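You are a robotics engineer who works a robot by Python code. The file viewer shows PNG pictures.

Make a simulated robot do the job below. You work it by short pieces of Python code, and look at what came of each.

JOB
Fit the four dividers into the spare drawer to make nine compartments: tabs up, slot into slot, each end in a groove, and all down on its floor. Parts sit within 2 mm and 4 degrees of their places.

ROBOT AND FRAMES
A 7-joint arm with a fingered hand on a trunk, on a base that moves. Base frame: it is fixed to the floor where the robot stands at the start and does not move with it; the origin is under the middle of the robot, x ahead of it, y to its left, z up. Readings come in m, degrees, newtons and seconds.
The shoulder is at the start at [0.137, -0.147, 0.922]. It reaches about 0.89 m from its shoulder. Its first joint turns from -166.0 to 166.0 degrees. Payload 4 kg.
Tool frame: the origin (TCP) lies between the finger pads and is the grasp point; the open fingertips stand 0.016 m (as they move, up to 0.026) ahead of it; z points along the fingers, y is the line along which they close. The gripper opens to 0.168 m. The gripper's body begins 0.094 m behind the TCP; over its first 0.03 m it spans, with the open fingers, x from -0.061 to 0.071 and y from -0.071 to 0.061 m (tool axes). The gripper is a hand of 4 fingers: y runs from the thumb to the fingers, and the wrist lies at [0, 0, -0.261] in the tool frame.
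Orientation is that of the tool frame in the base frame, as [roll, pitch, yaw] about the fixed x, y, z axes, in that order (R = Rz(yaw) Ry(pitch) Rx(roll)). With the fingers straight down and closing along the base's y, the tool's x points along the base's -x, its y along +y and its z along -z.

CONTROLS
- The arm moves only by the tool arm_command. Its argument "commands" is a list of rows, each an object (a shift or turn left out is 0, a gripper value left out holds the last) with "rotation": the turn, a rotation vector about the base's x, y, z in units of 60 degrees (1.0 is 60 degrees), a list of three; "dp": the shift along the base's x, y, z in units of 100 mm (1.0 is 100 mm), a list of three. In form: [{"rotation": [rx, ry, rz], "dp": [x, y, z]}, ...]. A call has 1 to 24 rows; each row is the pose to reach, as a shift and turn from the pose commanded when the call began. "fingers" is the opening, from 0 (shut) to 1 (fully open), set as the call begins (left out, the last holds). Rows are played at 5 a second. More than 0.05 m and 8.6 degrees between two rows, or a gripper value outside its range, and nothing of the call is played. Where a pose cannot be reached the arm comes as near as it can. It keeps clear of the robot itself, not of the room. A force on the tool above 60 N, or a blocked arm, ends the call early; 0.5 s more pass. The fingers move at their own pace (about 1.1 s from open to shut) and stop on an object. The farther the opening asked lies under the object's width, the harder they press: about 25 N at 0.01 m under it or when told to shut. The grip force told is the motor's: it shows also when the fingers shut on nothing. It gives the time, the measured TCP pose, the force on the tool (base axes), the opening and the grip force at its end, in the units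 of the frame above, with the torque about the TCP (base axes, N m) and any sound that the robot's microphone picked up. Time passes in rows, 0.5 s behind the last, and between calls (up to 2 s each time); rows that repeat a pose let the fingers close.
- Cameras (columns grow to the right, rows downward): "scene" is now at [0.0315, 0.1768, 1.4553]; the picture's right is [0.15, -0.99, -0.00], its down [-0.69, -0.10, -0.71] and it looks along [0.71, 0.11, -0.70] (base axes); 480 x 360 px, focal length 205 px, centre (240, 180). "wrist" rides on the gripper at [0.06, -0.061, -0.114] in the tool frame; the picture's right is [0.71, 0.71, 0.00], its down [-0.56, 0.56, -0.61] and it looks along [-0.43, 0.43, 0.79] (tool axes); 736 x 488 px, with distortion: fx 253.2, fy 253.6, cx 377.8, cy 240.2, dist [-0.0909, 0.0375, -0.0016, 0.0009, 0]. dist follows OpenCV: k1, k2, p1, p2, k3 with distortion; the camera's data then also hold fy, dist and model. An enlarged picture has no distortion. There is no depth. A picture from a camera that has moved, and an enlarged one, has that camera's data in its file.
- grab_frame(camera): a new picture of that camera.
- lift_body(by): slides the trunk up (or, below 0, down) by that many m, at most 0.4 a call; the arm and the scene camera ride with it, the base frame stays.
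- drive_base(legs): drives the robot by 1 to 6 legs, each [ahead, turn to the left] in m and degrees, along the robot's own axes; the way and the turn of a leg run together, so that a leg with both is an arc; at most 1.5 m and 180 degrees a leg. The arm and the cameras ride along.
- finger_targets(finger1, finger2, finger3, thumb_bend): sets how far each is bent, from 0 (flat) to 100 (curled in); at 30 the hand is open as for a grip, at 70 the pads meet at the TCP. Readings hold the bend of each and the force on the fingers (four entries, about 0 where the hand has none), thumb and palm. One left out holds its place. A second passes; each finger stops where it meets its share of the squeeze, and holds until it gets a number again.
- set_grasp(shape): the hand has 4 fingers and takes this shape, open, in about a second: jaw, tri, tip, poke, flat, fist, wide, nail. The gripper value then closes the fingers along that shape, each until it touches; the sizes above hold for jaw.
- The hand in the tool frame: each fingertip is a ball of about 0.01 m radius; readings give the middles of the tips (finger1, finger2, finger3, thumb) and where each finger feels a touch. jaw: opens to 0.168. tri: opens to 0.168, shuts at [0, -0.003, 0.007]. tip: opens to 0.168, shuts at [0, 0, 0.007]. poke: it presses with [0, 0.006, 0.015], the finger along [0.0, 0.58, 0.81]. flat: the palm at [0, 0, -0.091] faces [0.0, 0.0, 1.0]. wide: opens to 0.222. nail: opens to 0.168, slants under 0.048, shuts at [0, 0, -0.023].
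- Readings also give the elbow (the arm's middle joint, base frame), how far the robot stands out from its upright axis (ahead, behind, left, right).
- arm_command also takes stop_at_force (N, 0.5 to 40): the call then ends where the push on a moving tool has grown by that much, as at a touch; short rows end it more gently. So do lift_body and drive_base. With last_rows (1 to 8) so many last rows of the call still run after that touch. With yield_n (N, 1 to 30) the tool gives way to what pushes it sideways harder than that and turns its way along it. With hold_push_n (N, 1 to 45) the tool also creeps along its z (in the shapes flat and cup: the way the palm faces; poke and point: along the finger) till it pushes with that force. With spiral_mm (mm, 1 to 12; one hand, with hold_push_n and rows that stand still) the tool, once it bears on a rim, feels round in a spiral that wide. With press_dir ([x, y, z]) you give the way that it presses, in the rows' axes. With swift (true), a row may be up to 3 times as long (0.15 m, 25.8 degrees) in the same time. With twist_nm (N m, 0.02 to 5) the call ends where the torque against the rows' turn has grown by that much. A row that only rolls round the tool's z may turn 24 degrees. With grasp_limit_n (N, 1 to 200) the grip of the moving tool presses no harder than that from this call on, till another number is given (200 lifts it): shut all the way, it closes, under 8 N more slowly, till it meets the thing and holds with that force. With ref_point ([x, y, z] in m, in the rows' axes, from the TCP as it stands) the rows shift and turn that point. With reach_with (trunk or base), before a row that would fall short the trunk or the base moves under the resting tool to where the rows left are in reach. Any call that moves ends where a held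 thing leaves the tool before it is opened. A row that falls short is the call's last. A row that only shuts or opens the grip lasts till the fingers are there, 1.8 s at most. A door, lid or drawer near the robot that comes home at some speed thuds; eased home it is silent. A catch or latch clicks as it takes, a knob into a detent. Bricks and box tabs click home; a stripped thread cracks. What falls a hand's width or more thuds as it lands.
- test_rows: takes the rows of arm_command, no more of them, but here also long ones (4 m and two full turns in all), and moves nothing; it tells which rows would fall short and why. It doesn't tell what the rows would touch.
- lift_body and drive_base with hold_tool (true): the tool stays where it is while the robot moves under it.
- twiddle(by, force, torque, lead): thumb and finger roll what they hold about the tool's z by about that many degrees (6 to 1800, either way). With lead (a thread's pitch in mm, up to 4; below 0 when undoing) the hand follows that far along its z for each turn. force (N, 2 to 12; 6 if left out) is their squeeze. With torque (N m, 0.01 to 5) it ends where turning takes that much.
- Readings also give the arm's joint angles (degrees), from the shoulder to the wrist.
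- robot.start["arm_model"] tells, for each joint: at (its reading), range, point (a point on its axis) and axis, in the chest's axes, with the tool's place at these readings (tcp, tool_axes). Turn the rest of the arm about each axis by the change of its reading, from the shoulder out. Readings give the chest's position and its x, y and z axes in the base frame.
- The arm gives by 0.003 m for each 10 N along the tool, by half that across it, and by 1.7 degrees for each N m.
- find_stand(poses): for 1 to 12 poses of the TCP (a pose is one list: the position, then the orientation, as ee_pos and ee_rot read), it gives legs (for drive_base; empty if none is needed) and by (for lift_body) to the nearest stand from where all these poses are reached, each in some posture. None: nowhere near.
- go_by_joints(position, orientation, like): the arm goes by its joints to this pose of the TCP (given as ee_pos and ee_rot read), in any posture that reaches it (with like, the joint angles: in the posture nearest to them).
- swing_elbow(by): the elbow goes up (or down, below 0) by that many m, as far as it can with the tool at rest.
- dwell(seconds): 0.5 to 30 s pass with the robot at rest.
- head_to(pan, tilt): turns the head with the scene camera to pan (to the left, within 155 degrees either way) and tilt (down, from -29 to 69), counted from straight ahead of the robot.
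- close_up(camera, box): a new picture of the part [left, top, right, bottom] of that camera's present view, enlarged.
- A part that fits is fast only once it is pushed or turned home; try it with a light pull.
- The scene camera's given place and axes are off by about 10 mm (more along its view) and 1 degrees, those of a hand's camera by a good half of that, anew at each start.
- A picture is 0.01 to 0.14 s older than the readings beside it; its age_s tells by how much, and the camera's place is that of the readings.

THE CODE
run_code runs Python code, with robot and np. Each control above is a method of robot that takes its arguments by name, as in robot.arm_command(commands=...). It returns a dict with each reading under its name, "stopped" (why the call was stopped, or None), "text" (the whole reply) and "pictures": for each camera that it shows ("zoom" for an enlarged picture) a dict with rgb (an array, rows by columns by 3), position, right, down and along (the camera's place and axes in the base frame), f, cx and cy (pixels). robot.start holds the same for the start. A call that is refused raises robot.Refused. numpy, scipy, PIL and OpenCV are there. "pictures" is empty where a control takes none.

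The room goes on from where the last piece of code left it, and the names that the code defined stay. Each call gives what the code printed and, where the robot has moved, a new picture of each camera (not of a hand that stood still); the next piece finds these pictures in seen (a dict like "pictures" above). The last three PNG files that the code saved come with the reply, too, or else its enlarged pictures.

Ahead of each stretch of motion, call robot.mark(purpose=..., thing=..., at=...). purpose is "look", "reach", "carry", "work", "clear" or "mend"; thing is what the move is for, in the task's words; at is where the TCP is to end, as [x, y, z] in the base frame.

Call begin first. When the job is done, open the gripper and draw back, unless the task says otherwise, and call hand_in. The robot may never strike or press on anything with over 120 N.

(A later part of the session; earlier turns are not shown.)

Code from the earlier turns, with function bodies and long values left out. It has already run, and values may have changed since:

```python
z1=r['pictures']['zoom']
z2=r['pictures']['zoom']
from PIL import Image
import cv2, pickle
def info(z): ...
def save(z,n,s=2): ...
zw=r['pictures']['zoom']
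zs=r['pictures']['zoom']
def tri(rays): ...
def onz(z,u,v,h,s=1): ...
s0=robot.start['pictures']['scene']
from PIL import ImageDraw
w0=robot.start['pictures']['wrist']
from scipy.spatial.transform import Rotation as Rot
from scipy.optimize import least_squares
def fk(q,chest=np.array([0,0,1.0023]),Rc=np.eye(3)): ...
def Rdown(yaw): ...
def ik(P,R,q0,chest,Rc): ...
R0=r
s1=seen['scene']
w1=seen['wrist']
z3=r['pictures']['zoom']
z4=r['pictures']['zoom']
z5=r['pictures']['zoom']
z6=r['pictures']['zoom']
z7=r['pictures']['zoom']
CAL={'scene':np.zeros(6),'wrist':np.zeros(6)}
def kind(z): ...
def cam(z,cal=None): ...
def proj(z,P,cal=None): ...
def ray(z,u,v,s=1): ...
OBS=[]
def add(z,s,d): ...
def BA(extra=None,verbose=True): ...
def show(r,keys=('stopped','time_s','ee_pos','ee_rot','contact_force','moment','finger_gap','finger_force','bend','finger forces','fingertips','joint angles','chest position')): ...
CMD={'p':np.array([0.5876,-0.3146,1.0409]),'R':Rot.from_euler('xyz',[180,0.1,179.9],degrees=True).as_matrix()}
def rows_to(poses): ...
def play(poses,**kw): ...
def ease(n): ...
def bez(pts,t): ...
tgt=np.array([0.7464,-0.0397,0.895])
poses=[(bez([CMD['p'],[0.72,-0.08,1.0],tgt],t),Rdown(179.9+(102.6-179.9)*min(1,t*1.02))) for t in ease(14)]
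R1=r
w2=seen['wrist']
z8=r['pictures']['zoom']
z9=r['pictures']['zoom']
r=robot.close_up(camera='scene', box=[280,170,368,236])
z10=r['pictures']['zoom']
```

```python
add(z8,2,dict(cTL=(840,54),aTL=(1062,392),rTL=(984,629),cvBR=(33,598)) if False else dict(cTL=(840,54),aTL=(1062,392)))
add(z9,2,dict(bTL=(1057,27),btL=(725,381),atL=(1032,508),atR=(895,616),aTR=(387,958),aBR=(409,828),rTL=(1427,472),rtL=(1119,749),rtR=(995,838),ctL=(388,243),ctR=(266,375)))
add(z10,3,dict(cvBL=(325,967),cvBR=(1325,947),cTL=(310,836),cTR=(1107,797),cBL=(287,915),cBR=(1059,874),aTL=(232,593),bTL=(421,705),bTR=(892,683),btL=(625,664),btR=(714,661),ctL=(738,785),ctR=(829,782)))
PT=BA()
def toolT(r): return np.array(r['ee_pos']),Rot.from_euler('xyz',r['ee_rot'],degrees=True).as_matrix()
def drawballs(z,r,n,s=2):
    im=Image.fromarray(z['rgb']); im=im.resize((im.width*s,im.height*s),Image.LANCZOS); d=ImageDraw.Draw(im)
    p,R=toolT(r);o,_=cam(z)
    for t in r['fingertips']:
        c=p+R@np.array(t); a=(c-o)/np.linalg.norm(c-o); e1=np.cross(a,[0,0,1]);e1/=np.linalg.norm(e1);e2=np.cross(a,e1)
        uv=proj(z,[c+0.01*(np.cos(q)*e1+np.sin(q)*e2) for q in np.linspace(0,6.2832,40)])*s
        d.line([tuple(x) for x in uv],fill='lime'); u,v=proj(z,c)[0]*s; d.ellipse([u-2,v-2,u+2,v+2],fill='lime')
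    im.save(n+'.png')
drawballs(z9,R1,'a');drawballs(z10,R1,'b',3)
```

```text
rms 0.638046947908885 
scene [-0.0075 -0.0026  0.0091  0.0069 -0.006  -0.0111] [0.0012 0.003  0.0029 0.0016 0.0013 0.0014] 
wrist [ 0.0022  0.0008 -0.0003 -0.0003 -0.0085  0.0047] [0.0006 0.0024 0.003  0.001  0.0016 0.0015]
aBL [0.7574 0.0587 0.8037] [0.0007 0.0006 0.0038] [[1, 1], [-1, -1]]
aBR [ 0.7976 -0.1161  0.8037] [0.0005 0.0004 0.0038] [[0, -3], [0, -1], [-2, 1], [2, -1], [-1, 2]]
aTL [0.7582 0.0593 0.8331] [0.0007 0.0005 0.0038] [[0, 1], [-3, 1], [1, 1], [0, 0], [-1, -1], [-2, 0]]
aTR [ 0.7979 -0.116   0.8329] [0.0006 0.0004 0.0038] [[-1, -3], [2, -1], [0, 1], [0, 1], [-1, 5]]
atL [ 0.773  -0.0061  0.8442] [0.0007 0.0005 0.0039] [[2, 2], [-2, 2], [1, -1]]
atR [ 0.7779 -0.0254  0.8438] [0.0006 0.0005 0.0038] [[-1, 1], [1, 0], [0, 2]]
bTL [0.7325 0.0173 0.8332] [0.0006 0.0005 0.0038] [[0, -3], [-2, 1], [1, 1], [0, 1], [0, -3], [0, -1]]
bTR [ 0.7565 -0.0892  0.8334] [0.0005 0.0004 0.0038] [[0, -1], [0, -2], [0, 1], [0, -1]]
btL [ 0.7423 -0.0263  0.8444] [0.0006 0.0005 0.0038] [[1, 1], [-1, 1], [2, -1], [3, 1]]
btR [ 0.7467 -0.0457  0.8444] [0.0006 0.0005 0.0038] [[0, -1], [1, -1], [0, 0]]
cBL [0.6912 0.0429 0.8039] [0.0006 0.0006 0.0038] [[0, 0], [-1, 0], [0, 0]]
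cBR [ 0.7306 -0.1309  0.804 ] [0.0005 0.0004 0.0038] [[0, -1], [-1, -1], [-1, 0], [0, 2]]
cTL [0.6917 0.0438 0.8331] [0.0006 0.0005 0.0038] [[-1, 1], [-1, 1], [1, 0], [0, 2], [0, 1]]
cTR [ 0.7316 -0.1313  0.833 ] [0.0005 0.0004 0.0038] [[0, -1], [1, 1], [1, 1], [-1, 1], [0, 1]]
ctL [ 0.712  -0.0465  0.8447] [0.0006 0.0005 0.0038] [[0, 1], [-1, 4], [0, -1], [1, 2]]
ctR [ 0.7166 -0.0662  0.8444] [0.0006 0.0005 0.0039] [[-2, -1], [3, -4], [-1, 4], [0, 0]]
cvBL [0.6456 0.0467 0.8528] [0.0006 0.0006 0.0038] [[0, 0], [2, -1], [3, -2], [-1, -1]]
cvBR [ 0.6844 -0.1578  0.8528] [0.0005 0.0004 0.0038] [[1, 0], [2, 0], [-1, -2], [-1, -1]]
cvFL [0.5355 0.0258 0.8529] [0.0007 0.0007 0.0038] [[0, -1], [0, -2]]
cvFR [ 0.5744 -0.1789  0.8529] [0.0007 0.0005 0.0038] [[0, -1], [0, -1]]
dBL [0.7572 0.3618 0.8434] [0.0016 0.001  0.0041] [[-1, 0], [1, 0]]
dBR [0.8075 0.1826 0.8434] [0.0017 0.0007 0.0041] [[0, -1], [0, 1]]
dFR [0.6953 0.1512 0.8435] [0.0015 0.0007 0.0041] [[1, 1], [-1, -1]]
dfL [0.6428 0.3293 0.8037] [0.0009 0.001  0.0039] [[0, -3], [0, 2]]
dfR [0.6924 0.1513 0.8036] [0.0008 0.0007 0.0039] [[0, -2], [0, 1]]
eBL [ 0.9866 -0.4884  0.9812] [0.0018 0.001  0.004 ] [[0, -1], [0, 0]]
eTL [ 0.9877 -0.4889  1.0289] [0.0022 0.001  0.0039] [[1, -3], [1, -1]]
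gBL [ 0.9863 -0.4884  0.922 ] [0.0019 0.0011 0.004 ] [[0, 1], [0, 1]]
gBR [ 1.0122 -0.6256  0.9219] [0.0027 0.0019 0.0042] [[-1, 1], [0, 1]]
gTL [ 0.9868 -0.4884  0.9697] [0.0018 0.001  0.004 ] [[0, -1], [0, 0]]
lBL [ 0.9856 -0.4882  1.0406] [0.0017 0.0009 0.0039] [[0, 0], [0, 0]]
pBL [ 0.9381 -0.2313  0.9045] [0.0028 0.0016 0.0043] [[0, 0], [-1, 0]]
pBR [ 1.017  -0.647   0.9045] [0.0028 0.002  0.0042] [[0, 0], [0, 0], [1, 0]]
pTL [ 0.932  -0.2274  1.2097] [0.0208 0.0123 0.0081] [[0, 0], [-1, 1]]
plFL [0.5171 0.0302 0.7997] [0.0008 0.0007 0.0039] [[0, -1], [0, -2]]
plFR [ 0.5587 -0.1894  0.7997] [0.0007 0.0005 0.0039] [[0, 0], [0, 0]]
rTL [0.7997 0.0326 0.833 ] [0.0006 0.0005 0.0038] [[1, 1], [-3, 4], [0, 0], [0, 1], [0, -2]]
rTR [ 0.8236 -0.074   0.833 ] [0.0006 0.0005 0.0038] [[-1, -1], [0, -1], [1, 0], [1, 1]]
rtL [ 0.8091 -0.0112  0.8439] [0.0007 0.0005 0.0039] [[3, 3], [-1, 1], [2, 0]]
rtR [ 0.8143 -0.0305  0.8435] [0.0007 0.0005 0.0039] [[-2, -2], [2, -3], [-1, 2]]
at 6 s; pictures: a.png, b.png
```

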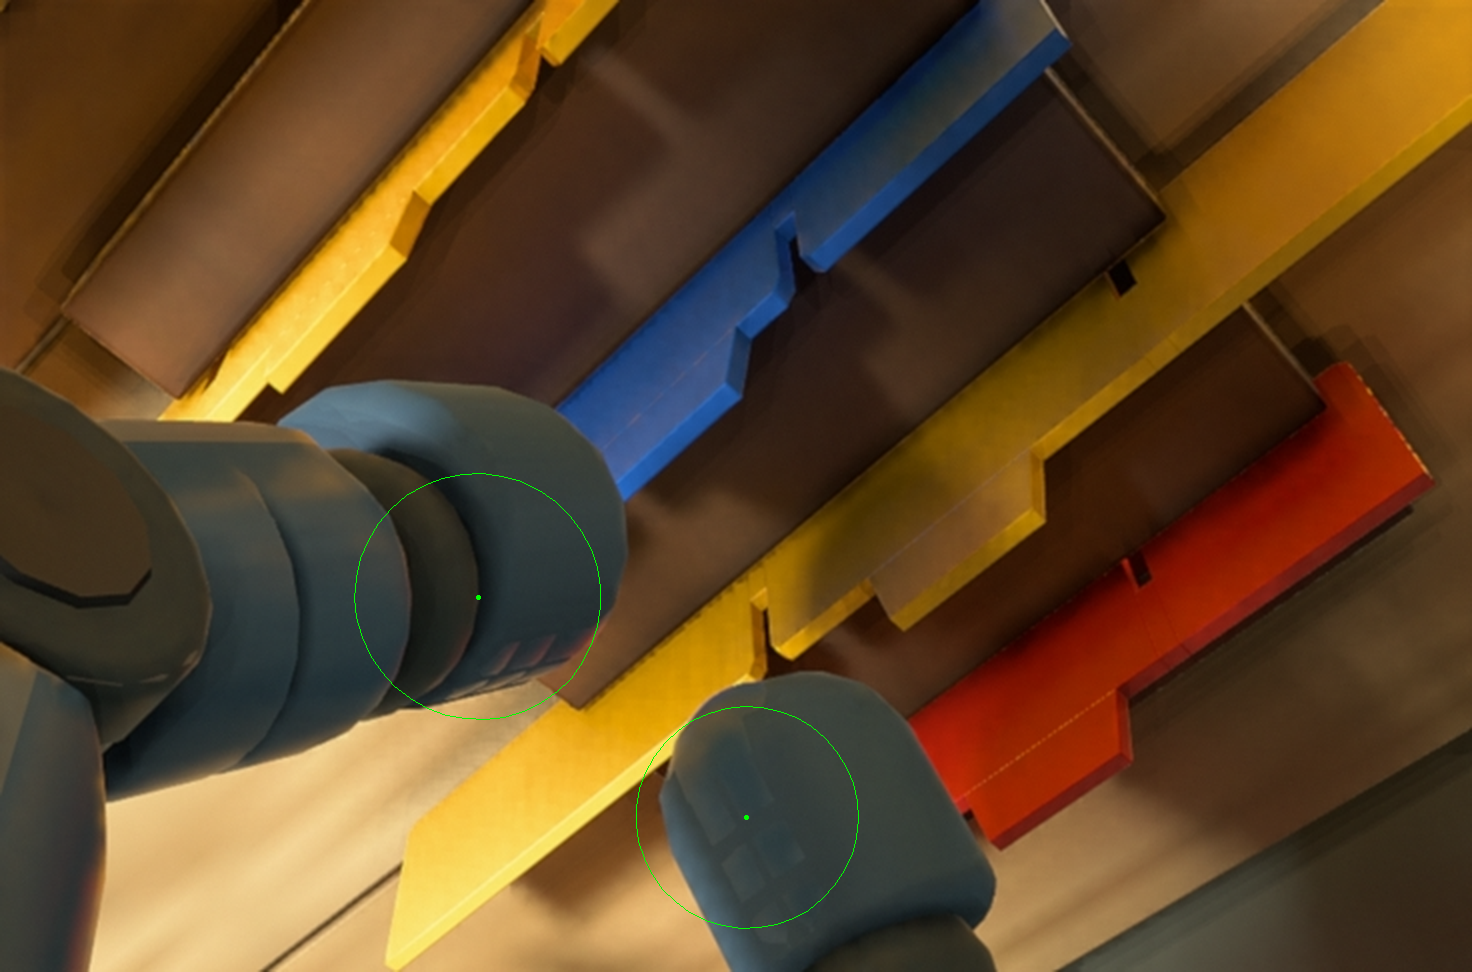

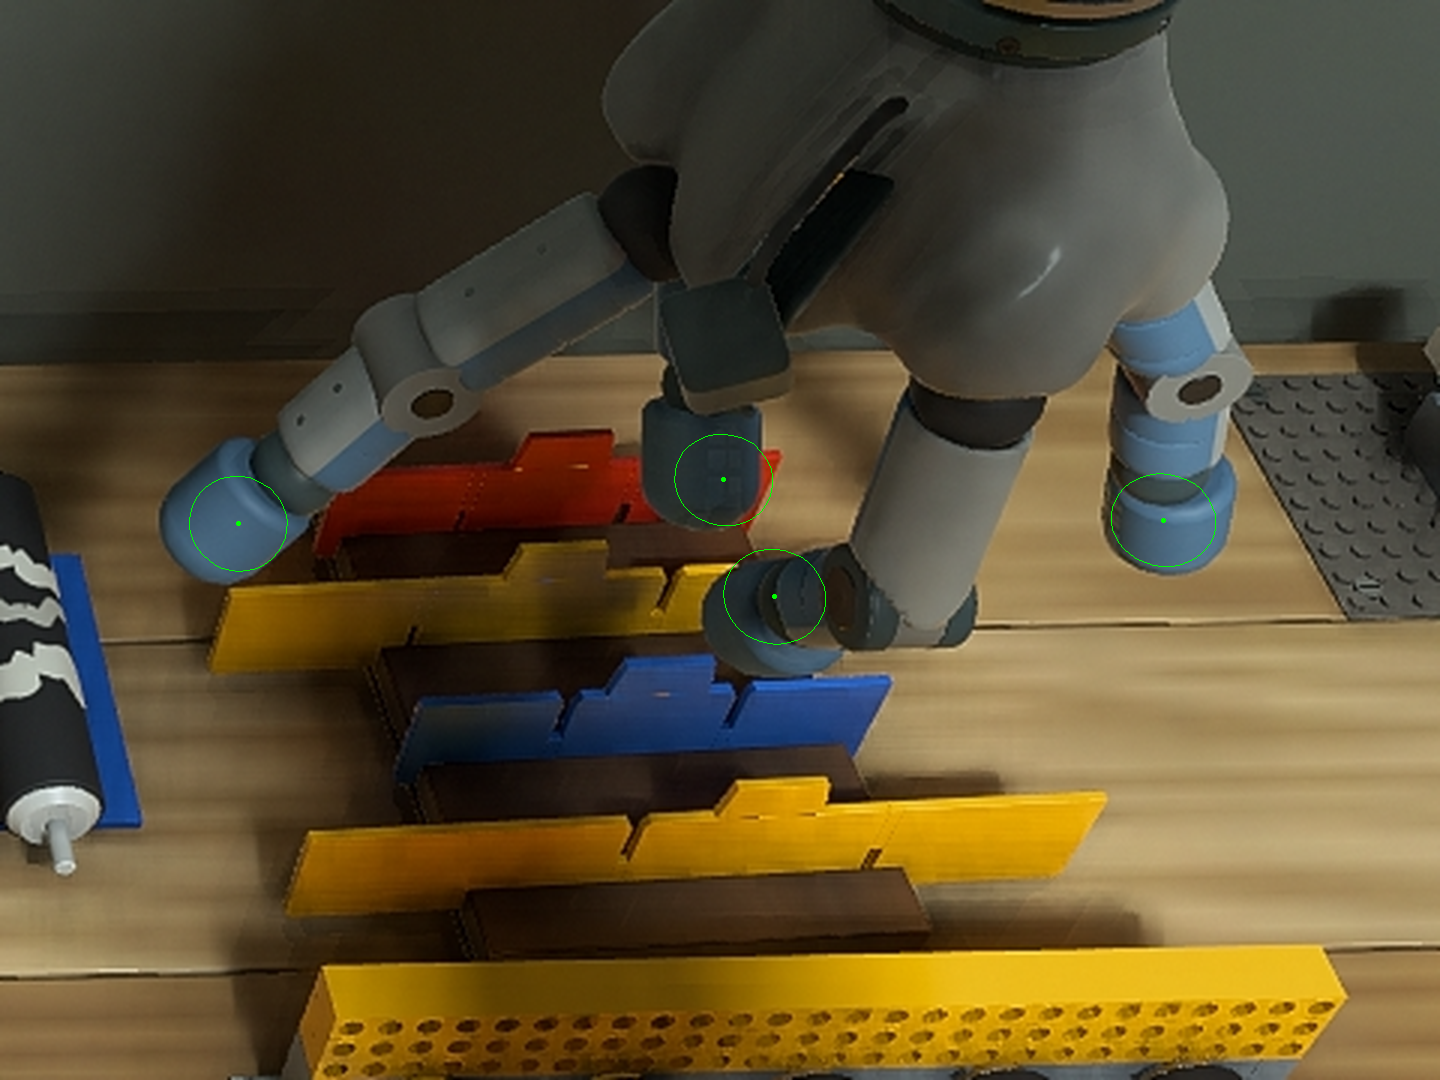

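```python
p1,Rt1=toolT(R1)
def totool(P,r): p,R=toolT(r); return (np.array(P)-p)@R
for n,a,b in [('thumb disc',(253,648),(845,595)),('f1 disc',(1378,455),(432,403))]:
    p,e=tri([ray(z8,*a,2),ray(z10,*b,3)]); print(n,totool(p,R1),e)
SIL={'th':[(z9,2,[(279,424),(330,388),(390,380),(500,388),(560,410),(600,450),(625,510),(626,560),(610,612),(575,655),(500,688),(420,709)]),(z10,3,[(745,563),(712,585),(702,620),(715,650),(750,671),(790,676),(825,668),(843,652)])],
     'f2':[(z9,2,[(730,970),(700,905),(662,797),(676,742),(715,697),(765,678),(820,672),(870,690),(906,722),(950,795),(994,878),(988,915)]),(z10,3,[(643,420),(643,480),(655,508),(680,525),(712,529),(740,520),(757,497),(762,460),(761,415)])]}
def sdf(Q,x,sg):
    r,zc,al,a,L,rho,x0=x
    ax=np.array([0,-sg*np.sin(al),np.cos(al)]);D=Q-np.array([x0,sg*r,zc]);t=D@ax;rad=np.linalg.norm(D-np.outer(t,ax),axis=1)
    d1=np.c_[rad-(a-rho),t-(L/2-rho)]; s1=np.linalg.norm(np.maximum(d1,0),axis=1)+np.minimum(d1.max(1),0)-rho
    d2=np.c_[rad-(a-.002),-t-(L/2-.002)]; s2=np.linalg.norm(np.maximum(d2,0),axis=1)+np.minimum(d2.max(1),0)-.002
    return np.maximum(s1,s2)
for k,sg in (('th',-1),('f2',1)):
    rays=[]
    for z,s,pts in SIL[k]:
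        for u,v in pts:
            o,d=ray(z,u,v,s);o=totool(o,R1);d=d@Rt1;t0=(np.array([0,sg*.018,.005])-o)@d
            rays.append(o+np.outer(t0+np.linspace(-.03,.03,601),d))
    f=lambda x:np.array([sdf(Q,x,sg).min() for Q in rays])*1000
    s=least_squares(f,[.018,.005,.4,.0125,.022,.007,0],x_scale=[.001,.001,.05,.001,.001,.001,.001],diff_step=1e-4)
    print(k,s.x,np.degrees(s.x[2]),np.round(s.fun,1))
    g=np.array([[s.x[6],y,z] for y in np.arange(-.05,.05,.0002) for z in np.arange(-.03,.03,.0002)]);ins=g[sdf(g,s.x,sg)<0]
    i=np.argmin(sg*ins[:,1]);j=np.argmax(sg*ins[:,1]);print('inner',ins[i],'outer',ins[j],'lowest',ins[np.argmax(ins[:,2])])
```

```text
thumb disc [ 0.0132 -0.0517 -0.0391] [np.float64(0.0001585599167988428), np.float64(0.000158559916798938)]
f1 disc [ 0.0861 -0.0099 -0.0539] [np.float64(0.0002817748297393653), np.float64(0.0002817748297393159)]
th [0.0183 0.011  0.642  0.0123 0.0341 0.0193 0.0022] 36.78313479623431 [ 0.1  0.  -0.   0.1  0.3  0.2 -0.  -0.   0.2  0.3 -0.   0.1 -0.4 -0.3 -0.1 -0.1 -0.3  0.2 -0.1 -0.1]
inner [ 0.0022 -0.006   0.0124] outer [ 0.0022 -0.0374  0.0044] lowest [ 0.0022 -0.0158  0.0242]
f2 [0.021  0.0068 0.6508 0.0121 0.0283 0.0112 0.0025] 37.28568453001138 [ 0.2 -0.1 -0.   0.1  0.2 -0.3 -0.1 -0.   0.2  0.2 -0.2  0.   0.  -0.  -0.  -0.   0.   0.2 -0.1  0.1 -0.2]
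inner [0.0025 0.0074 0.007 ] outer [0.0025 0.0382 0.0026] lowest [0.0025 0.0186 0.0208]
at 6 s; pictures: none, as the robot has not moved
```

```python
r=robot.close_up(camera='wrist', box=[530,0,736,137]); z11=r['pictures']['zoom']; save(z11,'a',2)
r=robot.close_up(camera='scene', box=[284,190,364,220]); z12=r['pictures']['zoom']; save(z12,'b',3)
print(info(z11),info(z12))
```

```text
{'position': [0.6712, 0.008, 1.0075], 'right': [0.5329, 0.8462, 0.0013], 'down': [0.6652, -0.4199, 0.6174], 'along': [0.5229, -0.3281, -0.7866], 'f': 830.3, 'cx': -485.6, 'cy': 825.9, 'age_s': 0.025} {'position': [0.2288, 0.177, 1.4555], 'right': [0.15, -0.9887, 0.0001], 'down': [-0.6925, -0.1051, -0.7138], 'along': [0.7057, 0.107, -0.7004], 'f': 1232.5, 'cx': -264.0, 'cy': 30.0, 'age_s': 0.043}
at 6 s; pictures: a.png, b.png
```

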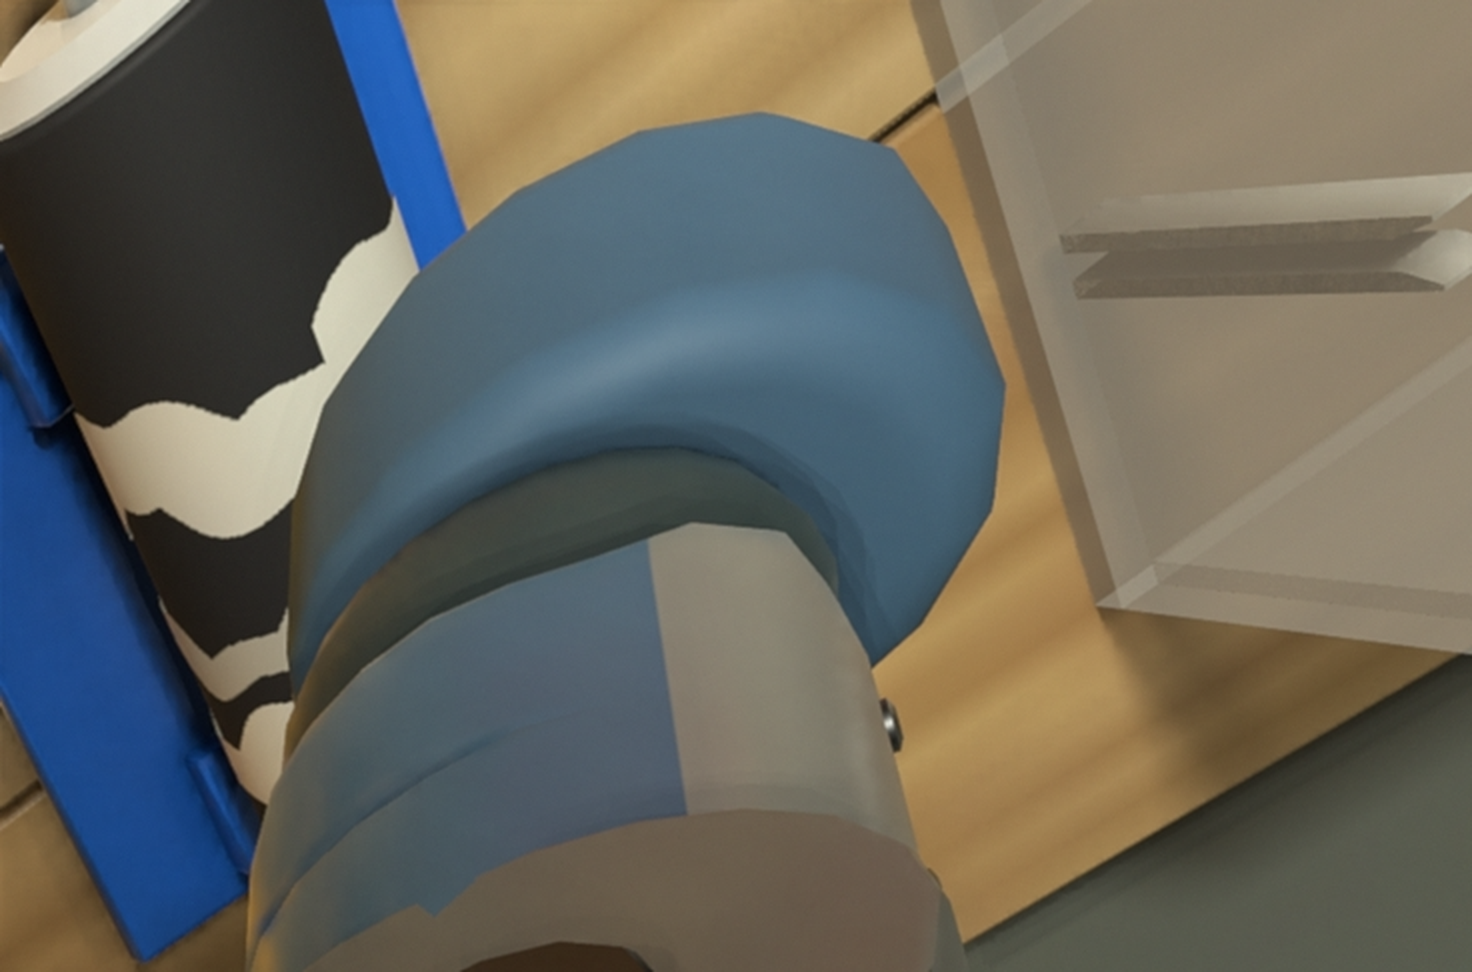

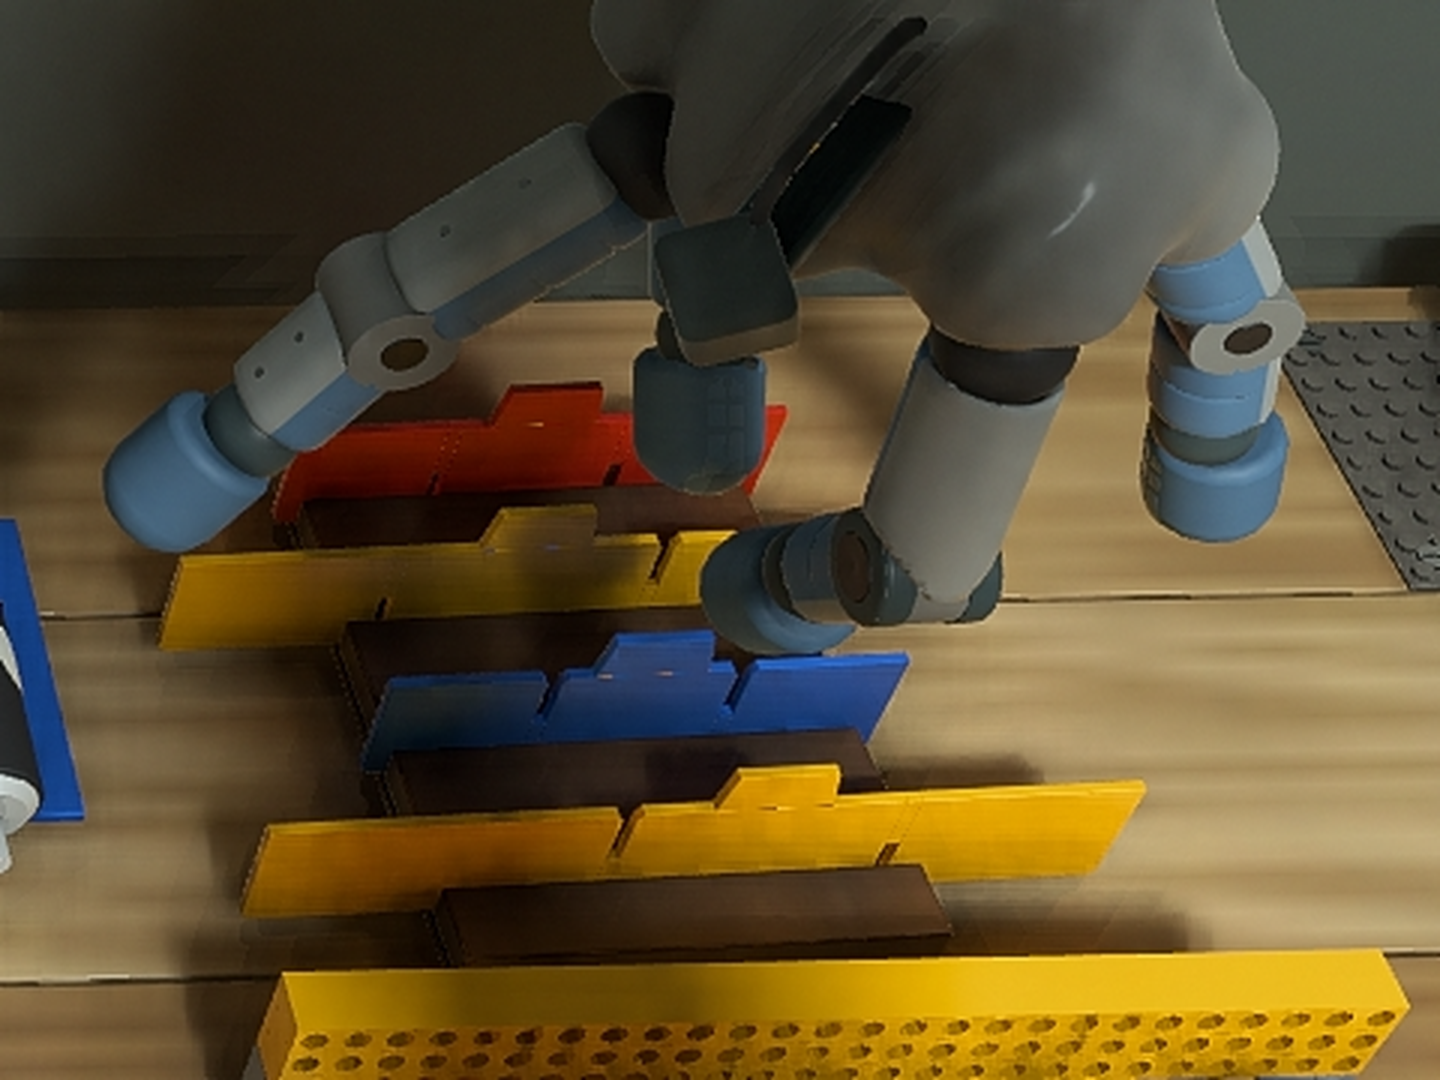

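```python
for r_,w_ in ((robot.start,w0),(R0,w1),(R1,w2)):
    p,R=toolT(r_); print((np.array(w_['position'])-p)@R, np.array(w_['right'])@R,np.array(w_['along'])@R)
CAPS=[ # finger idx, reading, picture, scale, points
 (1,R1,z9,2,SIL['f2'][0][2]),(1,R1,z10,3,SIL['f2'][1][2]),
 (2,robot.start,zw,2,[(40,314),(80,313),(120,333),(148,368),(160,405),(157,470),(151,525)]),
 (1,robot.start,zw,2,[(1156,530),(1150,470),(1145,405),(1160,362),(1190,330),(1235,316),(1280,319),(1330,345),(1362,380),(1385,450)]),
 (1,R0,z5,2,[(1176,830),(1168,720),(1157,595),(1180,520),(1210,480),(1260,452),(1310,442),(1380,443),(1440,458)]),
 (0,robot.start,w0,2,[(1005,205),(1018,170),(1050,145),(1085,138),(1120,150),(1145,180),(1153,215)]),
 (0,R1,z10,3,[(205,458),(175,485),(160,515),(166,548),(190,574),(220,584),(250,575),(280,552),(305,532)]),
 (2,R1,z10,3,[(1108,478),(1103,515),(1110,548),(1135,568),(1170,574),(1205,567),(1228,543),(1234,510),(1237,482)]),
 (0,R1,z11,2,[(287,635),(293,510),(323,407),(415,275),(520,190),(637,131),(762,112),(895,150),(950,232),(1005,382),(993,510),(922,625)])]
DIRS=[np.array(v,float) for v in ([1,0,0],[0,1,0],[-1,0,0],[0,-1,0])]
def capres(x,cal,NU):
    cr,ct,a,L,rho,al14,al30,al67=x; out=[]
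    for i,r_,z,s,pts in CAPS:
        al={14:al14,30:al30,67:al67}[int(r_['bend'][i])]; e=DIRS[i]
        ax=-e*np.sin(al)+np.array([0,0,np.cos(al)]); no=e*np.cos(al)+np.array([0,0,np.sin(al)])
        tip=np.array(r_['fingertips'][i]); tip=e*(tip@e)+np.array([0,0,tip[2]])
        c=tip+cr*no+ct*ax
        p,R=toolT(r_); o,Rc=cam(z,cal)
        if kind(z)=='scene': o=o+NU(z)
        uv=np.array(pts)/s; xy=np.c_[(uv[:,0]-z['cx'])/z['f'],(uv[:,1]-z['cy'])/z.get('fy',z['f'])]
        if 'dist' in z: xy=cv2.undistortPoints(xy[None],np.eye(3),np.array(z['dist'],float)).reshape(-1,2)
        d=np.c_[xy,np.ones(len(xy))]@Rc.T@R; d/=np.linalg.norm(d,axis=1)[:,None]; o=(o-p)@R
        t0=d@(c-o); Q=o+d[:,None,:]*(t0[:,None]+np.linspace(-.02,.02,161))[:,:,None]
        D=Q-c;t=D@ax;rad=np.linalg.norm(D-t[...,None]*ax,axis=2)
        def bx(u,v,rr): return np.hypot(np.maximum(u,0),np.maximum(v,0))+np.minimum(np.maximum(u,v),0)-rr
        sd=np.maximum(bx(rad-(a-rho),t-(0.012-rho),rho),bx(rad-(a-.002),-t-(L-.002),.002))
        out.append(sd.min(1)/0.0003)
    return np.concatenate(out)
def station(z): return (kind(z),)+tuple(np.round(z['position'],4))
def BA(verbose=True,extra=None):
    global CAPX,NUIS
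    names=sorted({o[0] for o in OBS if len({station(p[1]) for p in OBS if p[0]==o[0]})>1})
    P0=np.array([tri([ray(z,u,v) for n,z,u,v,s in OBS if n==m])[0] for m in names])
    idx={n:i for i,n in enumerate(names)};views={}
    for n,z,u,v,s in OBS:
        if n in idx: views.setdefault(id(z),[z,[],[],s]); views[id(z)][1].append(idx[n]); views[id(z)][2].append((u,v))
    st=sorted({station(v[0]) for v in views.values()});si={k:i for i,k in enumerate(st)};ns=len(st)
    def f(x):
        cal={'scene':x[:6],'wrist':x[6:12]};nu=x[20:20+6*ns].reshape(-1,6);P=x[20+6*ns:].reshape(-1,3);res=[]
        for z,ii,uv,s in views.values():
            n_=nu[si[station(z)]];o=np.array(z['position'])
            res.append(((proj(z,(P[ii]-o-n_[:3])@Rot.from_rotvec(n_[3:]).as_matrix()+o,cal)-np.array(uv))*s/2).ravel())
        res+= [x[:3]/0.008,x[3:6]/0.012,x[6:9]/0.004,x[9:12]/0.007,nu[:,:3].ravel()/0.0004,nu[:,3:].ravel()/0.001]
        g=lambda n:P[idx[n]]
        for a,b in LEVEL: res.append([(g(a)[2]-g(b)[2])/0.0003])
        res.append(capres(x[12:20],cal,lambda z:nu[si[station(z)]][:3]))
        if extra: res.append(extra(g,cal))
        return np.concatenate(res)
    s=least_squares(f,np.r_[CAL['scene'],CAL['wrist'],CAPX,np.zeros(6*ns),P0.ravel()],loss='soft_l1',x_scale='jac',max_nfev=40)
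    CAL['scene']=s.x[:6].copy();CAL['wrist']=s.x[6:12].copy();P=s.x[20+6*ns:].reshape(-1,3);CAPX=s.x[12:20]
    NUIS={k:s.x[20+6*i:26+6*i] for k,i in si.items()}
    C=np.linalg.pinv(s.jac.T@s.jac);sd=np.sqrt(np.diag(C))
    print('rms',np.sqrt(np.mean(s.fun**2)),'\nscene',CAL['scene'],sd[:6],'\nwrist',CAL['wrist'],sd[6:12],'\ncap',CAPX,sd[12:20])
    for k in st: print(k[0],np.array(k[1:]),NUIS[k])
    print(np.round(capres(CAPX,CAL,lambda z:NUIS[station(z)][:3])*.3,1))
    if verbose:
      for n in names: print(n,P[idx[n]],sd[20+6*ns+3*idx[n]:23+6*ns+3*idx[n]])
    return {n:P[idx[n]] for n in names}
LEVEL=[('aTL','aTR'),('cTL','cTR'),('bTL','bTR'),('rTL','rTR'),('aTL','cTL'),('aTL','rTL'),('cvFL','cvFR'),('cvFL','cvBR'),('cvBL','cvBR'),('plFL','plFR'),('pBL','pBR'),('dBL','dBR'),('dfL','dfR'),('dfL','plFL'),('aBL','aBR'),('aBL','cBL'),('cBL','cBR'),('dBR','dFR')]
CAPX=np.array([.003,0,.012,.014,.011,-.5,-.1,.65])
PT=BA()
```

```text
[ 0.0617 -0.0604 -0.1155] [ 0.7084  0.7058 -0.0005] [-0.4335  0.4358  0.7889]
[ 0.0614 -0.0604 -0.1142] [ 0.7086  0.7056 -0.0014] [-0.432   0.4355  0.7899]
[ 0.0627 -0.0609 -0.1118] [ 0.7071  0.7071 -0.0013] [-0.4344  0.4358  0.7881]
rms 0.9916229832640256 
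scene [-0.0038 -0.0066  0.0109  0.0031 -0.0068 -0.0113] [0.0017 0.002  0.0023 0.0026 0.0026 0.0013] 
wrist [ 0.001   0.0022  0.0004  0.0022 -0.0087  0.0058] [0.0003 0.0004 0.0005 0.0016 0.0017 0.0015] 
cap [ 0.0032 -0.0007  0.0122  0.0175  0.0139 -0.5695 -0.3134  0.7511] [0.0003 0.0006 0.0001 0.0007 0.0011 0.0185 0.0189 0.0388]
scene [0.0315 0.1768 1.4553] [ 0.     -0.      0.0001  0.0004 -0.0001 -0.0002]
scene [0.2288 0.177  1.4555] [ 0.0001 -0.      0.0001  0.0006  0.001  -0.    ]
scene [0.2296 0.1768 1.4553] [-0.0001  0.0001 -0.0002  0.0001  0.0007  0.0004]
wrist [ 0.3279 -0.3739  1.1546] [-0.     -0.0001  0.0001  0.0001 -0.0011  0.0001]
wrist [ 0.5259 -0.3749  1.155 ] [-0.0001  0.0001 -0.0001  0.0004  0.0005 -0.001 ]
wrist [0.6712 0.008  1.0075] [ 0.0002 -0.0001  0.0003 -0.0023 -0.0004  0.0008]
[-0.1 -0.8  0.   0.3  0.3  0.4  1.1  1.3  1.1  0.7 -0.  -0.1 -0.5 -0.1 -0.2 -0.9 -1.3 -0.2 -0.1  0.2  0.3 -1.2 -0.8 -0.6 -0.4  0.1  0.2  0.5 -0.  -0.4 -0.2
 -0.6 -0.8 -1.3 -1.2 -1.  -0.4 -0.1  0.2 -0.2  0.3  0.6  0.7  0.4 -0.  -0.2 -0.1 -0.8 -0.7 -1.  -0.9 -0.1  0.2  0.8  0.1  0.   0.3 -0.   0.1  0.6  0.2  0.
  0.  -0.1  0.4  1.2  0.7 -0.1  0.2  0.2 -0.1 -0.1 -0.   0.3  0.4  0.4  0.3  0.3  0.1 -0.1 -0.3  0.1 -0.1 -0.2]
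aBL [0.7576 0.0565 0.8048] [0.0008 0.0007 0.0008]
aBR [ 0.7978 -0.1178  0.8047] [0.0007 0.0005 0.0008]
aTL [0.7588 0.0571 0.8337] [0.0006 0.0006 0.0007]
aTR [ 0.7982 -0.1177  0.8336] [0.0007 0.0005 0.0008]
atL [ 0.7737 -0.0081  0.8447] [0.0007 0.0005 0.001 ]
atR [ 0.7785 -0.0274  0.8444] [0.0006 0.0005 0.0008]
bTL [0.7332 0.0152 0.8339] [0.0006 0.0005 0.0007]
bTR [ 0.7571 -0.091   0.8341] [0.0006 0.0005 0.0007]
btL [ 0.743  -0.0282  0.8451] [0.0006 0.0005 0.0008]
btR [ 0.7474 -0.0476  0.8451] [0.0006 0.0005 0.0008]
cBL [0.6918 0.0407 0.8049] [0.0007 0.0006 0.0008]
cBR [ 0.731  -0.1326  0.8051] [0.0006 0.0005 0.0008]
cTL [0.6924 0.0416 0.834 ] [0.0006 0.0006 0.0007]
cTR [ 0.7322 -0.1329  0.8339] [0.0006 0.0004 0.0007]
ctL [ 0.7127 -0.0484  0.8456] [0.0005 0.0005 0.0008]
ctR [ 0.7173 -0.068   0.8454] [0.0006 0.0006 0.0008]
cvBL [0.6464 0.0444 0.854 ] [0.0007 0.0006 0.0007]
cvBR [ 0.685  -0.1592  0.8541] [0.0006 0.0005 0.0007]
cvFL [0.5366 0.0236 0.8542] [0.0007 0.0007 0.0007]
cvFR [ 0.5752 -0.1803  0.8542] [0.0007 0.0005 0.0008]
dBL [0.7572 0.3587 0.8445] [0.0019 0.0014 0.0019]
dBR [0.8072 0.1802 0.8445] [0.002  0.0009 0.0018]
dFR [0.6959 0.1487 0.8445] [0.0016 0.0008 0.0019]
dfL [0.6456 0.327  0.8015] [0.0011 0.0012 0.0009]
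dfR [0.6954 0.1486 0.8015] [0.001  0.0008 0.001 ]
eBL [ 0.9882 -0.4892  0.9802] [0.0024 0.0013 0.0015]
eTL [ 0.9894 -0.4897  1.0278] [0.0027 0.0014 0.0014]
gBL [ 0.9875 -0.4892  0.9211] [0.0024 0.0014 0.0018]
gBR [ 1.0149 -0.6275  0.9201] [0.0037 0.0026 0.0025]
gTL [ 0.9883 -0.4892  0.9687] [0.0024 0.0013 0.0016]
lBL [ 0.9874 -0.489   1.0396] [0.0023 0.0013 0.0013]
pBL [ 0.9409 -0.2338  0.9025] [0.0037 0.0019 0.0027]
pBR [ 1.0199 -0.6491  0.9025] [0.0039 0.0028 0.0027]
pTL [ 0.9372 -0.2306  1.2076] [0.0216 0.0126 0.0076]
plFL [0.5181 0.0279 0.8014] [0.0008 0.0007 0.0009]
plFR [ 0.5593 -0.1908  0.8014] [0.0008 0.0006 0.0009]
rTL [0.8002 0.0306 0.8336] [0.0007 0.0006 0.0008]
rTR [ 0.824  -0.0757  0.8335] [0.0007 0.0005 0.0008]
rtL [ 0.8098 -0.0133  0.8444] [0.0008 0.0006 0.0009]
rtR [ 0.8149 -0.0325  0.844 ] [0.0008 0.0005 0.0009]
at 6 s; pictures: none, as the robot has not moved
```

```python
Mr=np.array([0.70711,0.70711,0]);Ma=np.array([-0.4344,0.4344,0.789]);Ma/=np.linalg.norm(Ma);Mr/=np.linalg.norm(Mr)
MR=np.c_[Mr,np.cross(Ma,Mr),Ma];MP=np.array([0.061,-0.0607,-0.114])
def toolC(w):
    R=np.c_[w['right'],w['down'],w['along']];U,_,V=np.linalg.svd(R);R=U@V@MR.T
    return np.array(w['position'])-R@MP,R
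WP={id(robot.start):w0,id(R0):w1,id(R1):w2}
def toolT(r): return toolC(WP[id(r)] if id(r) in WP else r['pictures']['wrist'])
for r_ in (robot.start,R0,R1):
    p,R=toolT(r_);print(p,Rot.from_matrix(R).as_euler('xyz',degrees=True),r_['ee_pos'],r_['ee_rot'],fk(r_['joint angles'],np.array(r_['chest position']))[0])
PT=BA()
```

```text
[ 0.3891 -0.3131  1.0407] [ 179.9638    0.0922 -179.9907] [0.3899, -0.3136, 1.0392] [180.0, 0.1, 179.9] [ 0.3895 -0.314   1.0413]
[ 0.5869 -0.3142  1.041 ] [ 179.9961   -0.0107 -179.974 ] [0.5876, -0.3146, 1.0409] [180.0, 0.1, 179.9] [ 0.5885 -0.314   1.039 ]
[ 0.7444 -0.0381  0.8938] [179.7913   0.1028 102.7979] [0.7447, -0.0398, 0.8959] [179.9, 0.1, 102.8] [ 0.7456 -0.0393  0.8955]
rms 0.582840803525823 
scene [-0.0057 -0.0032  0.0095  0.0063 -0.0073 -0.0111] [0.0017 0.0019 0.0021 0.0025 0.0024 0.0011] 
wrist [ 0.0017  0.0006 -0.0003 -0.0026 -0.0083  0.0032] [0.0003 0.0003 0.0004 0.0014 0.0014 0.001 ] 
cap [ 0.0032 -0.0024  0.0122  0.0159  0.0104 -0.5237 -0.2912  0.6353] [0.0002 0.0004 0.0001 0.0005 0.0008 0.0172 0.0142 0.0345]
scene [0.0315 0.1768 1.4553] [ 0.     -0.0001  0.0001 -0.0002 -0.0003 -0.    ]
scene [0.2288 0.177  1.4555] [ 0.      0.0001 -0.0001 -0.0002 -0.0002 -0.0002]
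scene [0.2296 0.1768 1.4553] [-0.      0.     -0.     -0.0005 -0.0002  0.0004]
wrist [ 0.3279 -0.3739  1.1546] [-0.0001 -0.0002 -0.0002 -0.001   0.0003  0.    ]
wrist [ 0.5259 -0.3749  1.155 ] [-0.      0.0001 -0.0003  0.      0.0009 -0.0011]
wrist [0.6712 0.008  1.0075] [ 0.0001  0.0001  0.0006 -0.0006 -0.0003  0.0003]
[ 0.1 -0.1 -0.   0.2  0.4 -0.1 -0.  -0.1  0.1  0.2 -0.1  0.   0.1 -0.2 -0.4 -0.2 -0.1 -0.1 -0.3  0.1 -0.4 -0.2  0.1 -0.  -0.2  0.   0.2  0.1 -0.3 -0.2  0.
  0.   0.2 -0.  -0.1 -0.4 -0.2 -0.  -0.1 -0.2  0.1  0.3  0.6  0.4  0.  -0.1  0.1 -0.3  0.2 -0.  -0.3 -0.  -0.  -0.4 -0.   0.   0.   0.1  0.1  0.2 -0.1  0.2
  0.4 -0.1 -0.   0.4  0.1 -0.5 -0.   0.3  0.2 -0.   0.1 -0.1 -0.2 -0.1 -0.1  0.  -0.   0.2  0.2  0.1  0.1  0.1]
aBL [0.7573 0.0581 0.8047] [0.0008 0.0006 0.0008]
aBR [ 0.7977 -0.1164  0.8046] [0.0006 0.0004 0.0008]
aTL [0.7581 0.0587 0.8339] [0.0006 0.0005 0.0008]
aTR [ 0.7979 -0.1163  0.8337] [0.0006 0.0004 0.0008]
atL [ 0.7731 -0.0065  0.8449] [0.0007 0.0005 0.0009]
atR [ 0.778  -0.0258  0.8445] [0.0006 0.0004 0.0008]
bTL [0.7325 0.0168 0.834 ] [0.0005 0.0004 0.0008]
bTR [ 0.7566 -0.0896  0.8341] [0.0006 0.0004 0.0008]
btL [ 0.7424 -0.0267  0.8451] [0.0005 0.0004 0.0008]
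btR [ 0.7469 -0.0461  0.8451] [0.0006 0.0004 0.0008]
cBL [0.6913 0.0423 0.8047] [0.0006 0.0005 0.0008]
cBR [ 0.7308 -0.1312  0.8048] [0.0006 0.0004 0.0008]
cTL [0.6917 0.0431 0.8339] [0.0005 0.0005 0.0007]
cTR [ 0.7318 -0.1316  0.8337] [0.0005 0.0004 0.0007]
ctL [ 0.7121 -0.047   0.8454] [0.0005 0.0004 0.0008]
ctR [ 0.7168 -0.0666  0.8451] [0.0006 0.0005 0.0009]
cvBL [0.6458 0.046  0.8534] [0.0006 0.0005 0.0008]
cvBR [ 0.6846 -0.1581  0.8535] [0.0005 0.0004 0.0007]
cvFL [0.5356 0.0251 0.8535] [0.0007 0.0007 0.0007]
cvFR [ 0.5746 -0.1793  0.8535] [0.0007 0.0005 0.0008]
dBL [0.7568 0.3608 0.8443] [0.0019 0.0013 0.0019]
dBR [0.8071 0.1819 0.8443] [0.002  0.0008 0.0019]
dFR [0.6952 0.1504 0.8443] [0.0016 0.0007 0.0019]
dfL [0.6454 0.3291 0.8006] [0.001  0.0011 0.001 ]
dfR [0.6955 0.1503 0.8006] [0.001  0.0007 0.001 ]
eBL [ 0.9879 -0.4886  0.9809] [0.0023 0.0013 0.0015]
eTL [ 0.9891 -0.4892  1.0286] [0.0027 0.0013 0.0013]
gBL [ 0.9873 -0.4884  0.9218] [0.0024 0.0014 0.0017]
gBR [ 1.014  -0.6262  0.9212] [0.0036 0.0025 0.0023]
gTL [ 0.988  -0.4886  0.9694] [0.0023 0.0013 0.0015]
lBL [ 0.987  -0.4885  1.0403] [0.0023 0.0012 0.0012]
pBL [ 0.9398 -0.2321  0.9037] [0.0035 0.0019 0.0026]
pBR [ 1.0189 -0.6476  0.9037] [0.0038 0.0028 0.0026]
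pTL [ 0.9346 -0.2289  1.2089] [0.0217 0.0127 0.0075]
plFL [0.5172 0.0295 0.8005] [0.0008 0.0007 0.0009]
plFR [ 0.5589 -0.1899  0.8005] [0.0008 0.0006 0.0009]
rTL [0.7996 0.0322 0.8338] [0.0006 0.0005 0.0008]
rTR [ 0.8236 -0.0743  0.8338] [0.0007 0.0005 0.0008]
rtL [ 0.8092 -0.0116  0.8447] [0.0007 0.0005 0.0009]
rtR [ 0.8144 -0.0308  0.8442] [0.0007 0.0005 0.0009]
at 6 s; pictures: none, as the robot has not moved
```

```python
def sync(w=None):
    w=w or robot.grab_frame(camera='wrist')['pictures']['wrist']
    CMD['p'],CMD['R']=toolC(w); print('tool',CMD['p'],np.round(Rot.from_matrix(CMD['R']).as_euler('xyz',degrees=True),2)); return w
sync(w2)
G=np.array([0.7458,-0.0361,0.8478])
robot.mark(purpose='reach', thing='blue divider', at=G.tolist())
r=robot.finger_targets(finger2=68.8,thumb_bend=68.8); show(r,('bend','fingertips','finger forces'))
poses=[(np.r_[G[:2],z],Rdown(102.8)) for z in (0.885,0.875,0.866,0.859,0.853,0.8478)]
r=play(poses,stop_at_force=4); show(r); R2=r; sync(r['pictures']['wrist'])
r=robot.close_up(camera='wrist', box=[290,130,470,290]); z13=r['pictures']['zoom']; drawballs(z13,R2,'a')
r=robot.close_up(camera='scene', box=[288,189,352,237]); z14=r['pictures']['zoom']; drawballs(z14,R2,'b',3)
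```

```text
tool [ 0.7444 -0.0381  0.8938] [179.79   0.1  102.8 ]
bend [14.0, 68.0, 30.0, 68.0]
fingertips [[0.1136, 0.0005, -0.0053], [-0.0003, 0.0138, 0.0077], [-0.0925, -0.0002, 0.0073], [0.0002, -0.0142, 0.0064]]
finger forces [0.1, 0.0, 0.0, 0.0, 0.1, 0.0]
EXTRA ['mean force: [0.17, 0.22, 0.35]']
stopped None
time_s 9.7
ee_pos [0.747, -0.0369, 0.8477]
ee_rot [-179.8, -0.3, 102.8]
contact_force [-0.1, 1.0, 0.1]
moment [0.01, -0.03, 0.01]
finger_gap 0.1002
finger_force 0.1
bend [14.0, 68.0, 30.0, 68.0]
finger forces [0.0, 0.1, 0.0, 0.0, 0.1, 0.1]
fingertips [[0.1136, 0.0005, -0.0053], [-0.0003, 0.0138, 0.0077], [-0.0925, -0.0002, 0.0073], [0.0002, -0.0142, 0.0064]]
joint angles [24.0, -28.9, 12.0, 114.6, -0.6, 53.6, -7.6]
chest position [0.1982, -0.0003, 1.0022]
EXTRA ["joints allow a turn about the tool's z of: [190.0, -170.0]"]
Traceback (most recent call last):
  File "code19", line 9, in <module>
    r=play(poses,stop_at_force=4); show(r); R2=r; sync(r['pictures']['wrist'])
                                                       ~~~~~~~~~~~~~^^^^^^^^^
KeyError: 'wrist'
at 10 s; pictures: scene, wrist
```

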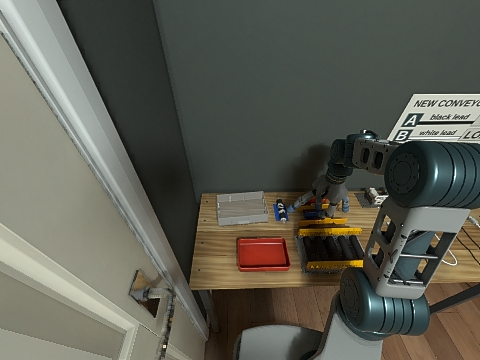

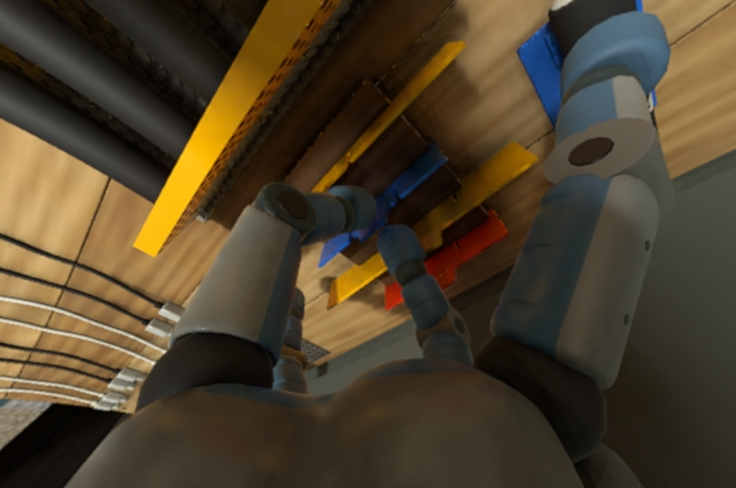

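```python
w3=sync(seen['wrist']);WP[id(R2)]=w3
r=robot.close_up(camera='wrist', box=[290,130,470,290]); z13=r['pictures']['zoom']; drawballs(z13,R2,'a')
r=robot.close_up(camera='scene', box=[288,189,352,237]); z14=r['pictures']['zoom']; drawballs(z14,R2,'b',3)
print(info(z13))
```

```text
tool [ 0.7462 -0.0371  0.8473] [-179.78   -0.36  102.9 ]
{'position': [0.674, 0.0082, 0.9619], 'right': [0.5314, 0.8472, 0.0017], 'down': [0.6716, -0.4225, 0.6087], 'along': [0.5163, -0.3223, -0.7934], 'f': 754.2, 'cx': 361.4, 'cy': 335.8, 'age_s': 0.029}
at 10 s; pictures: a.png, b.png
```

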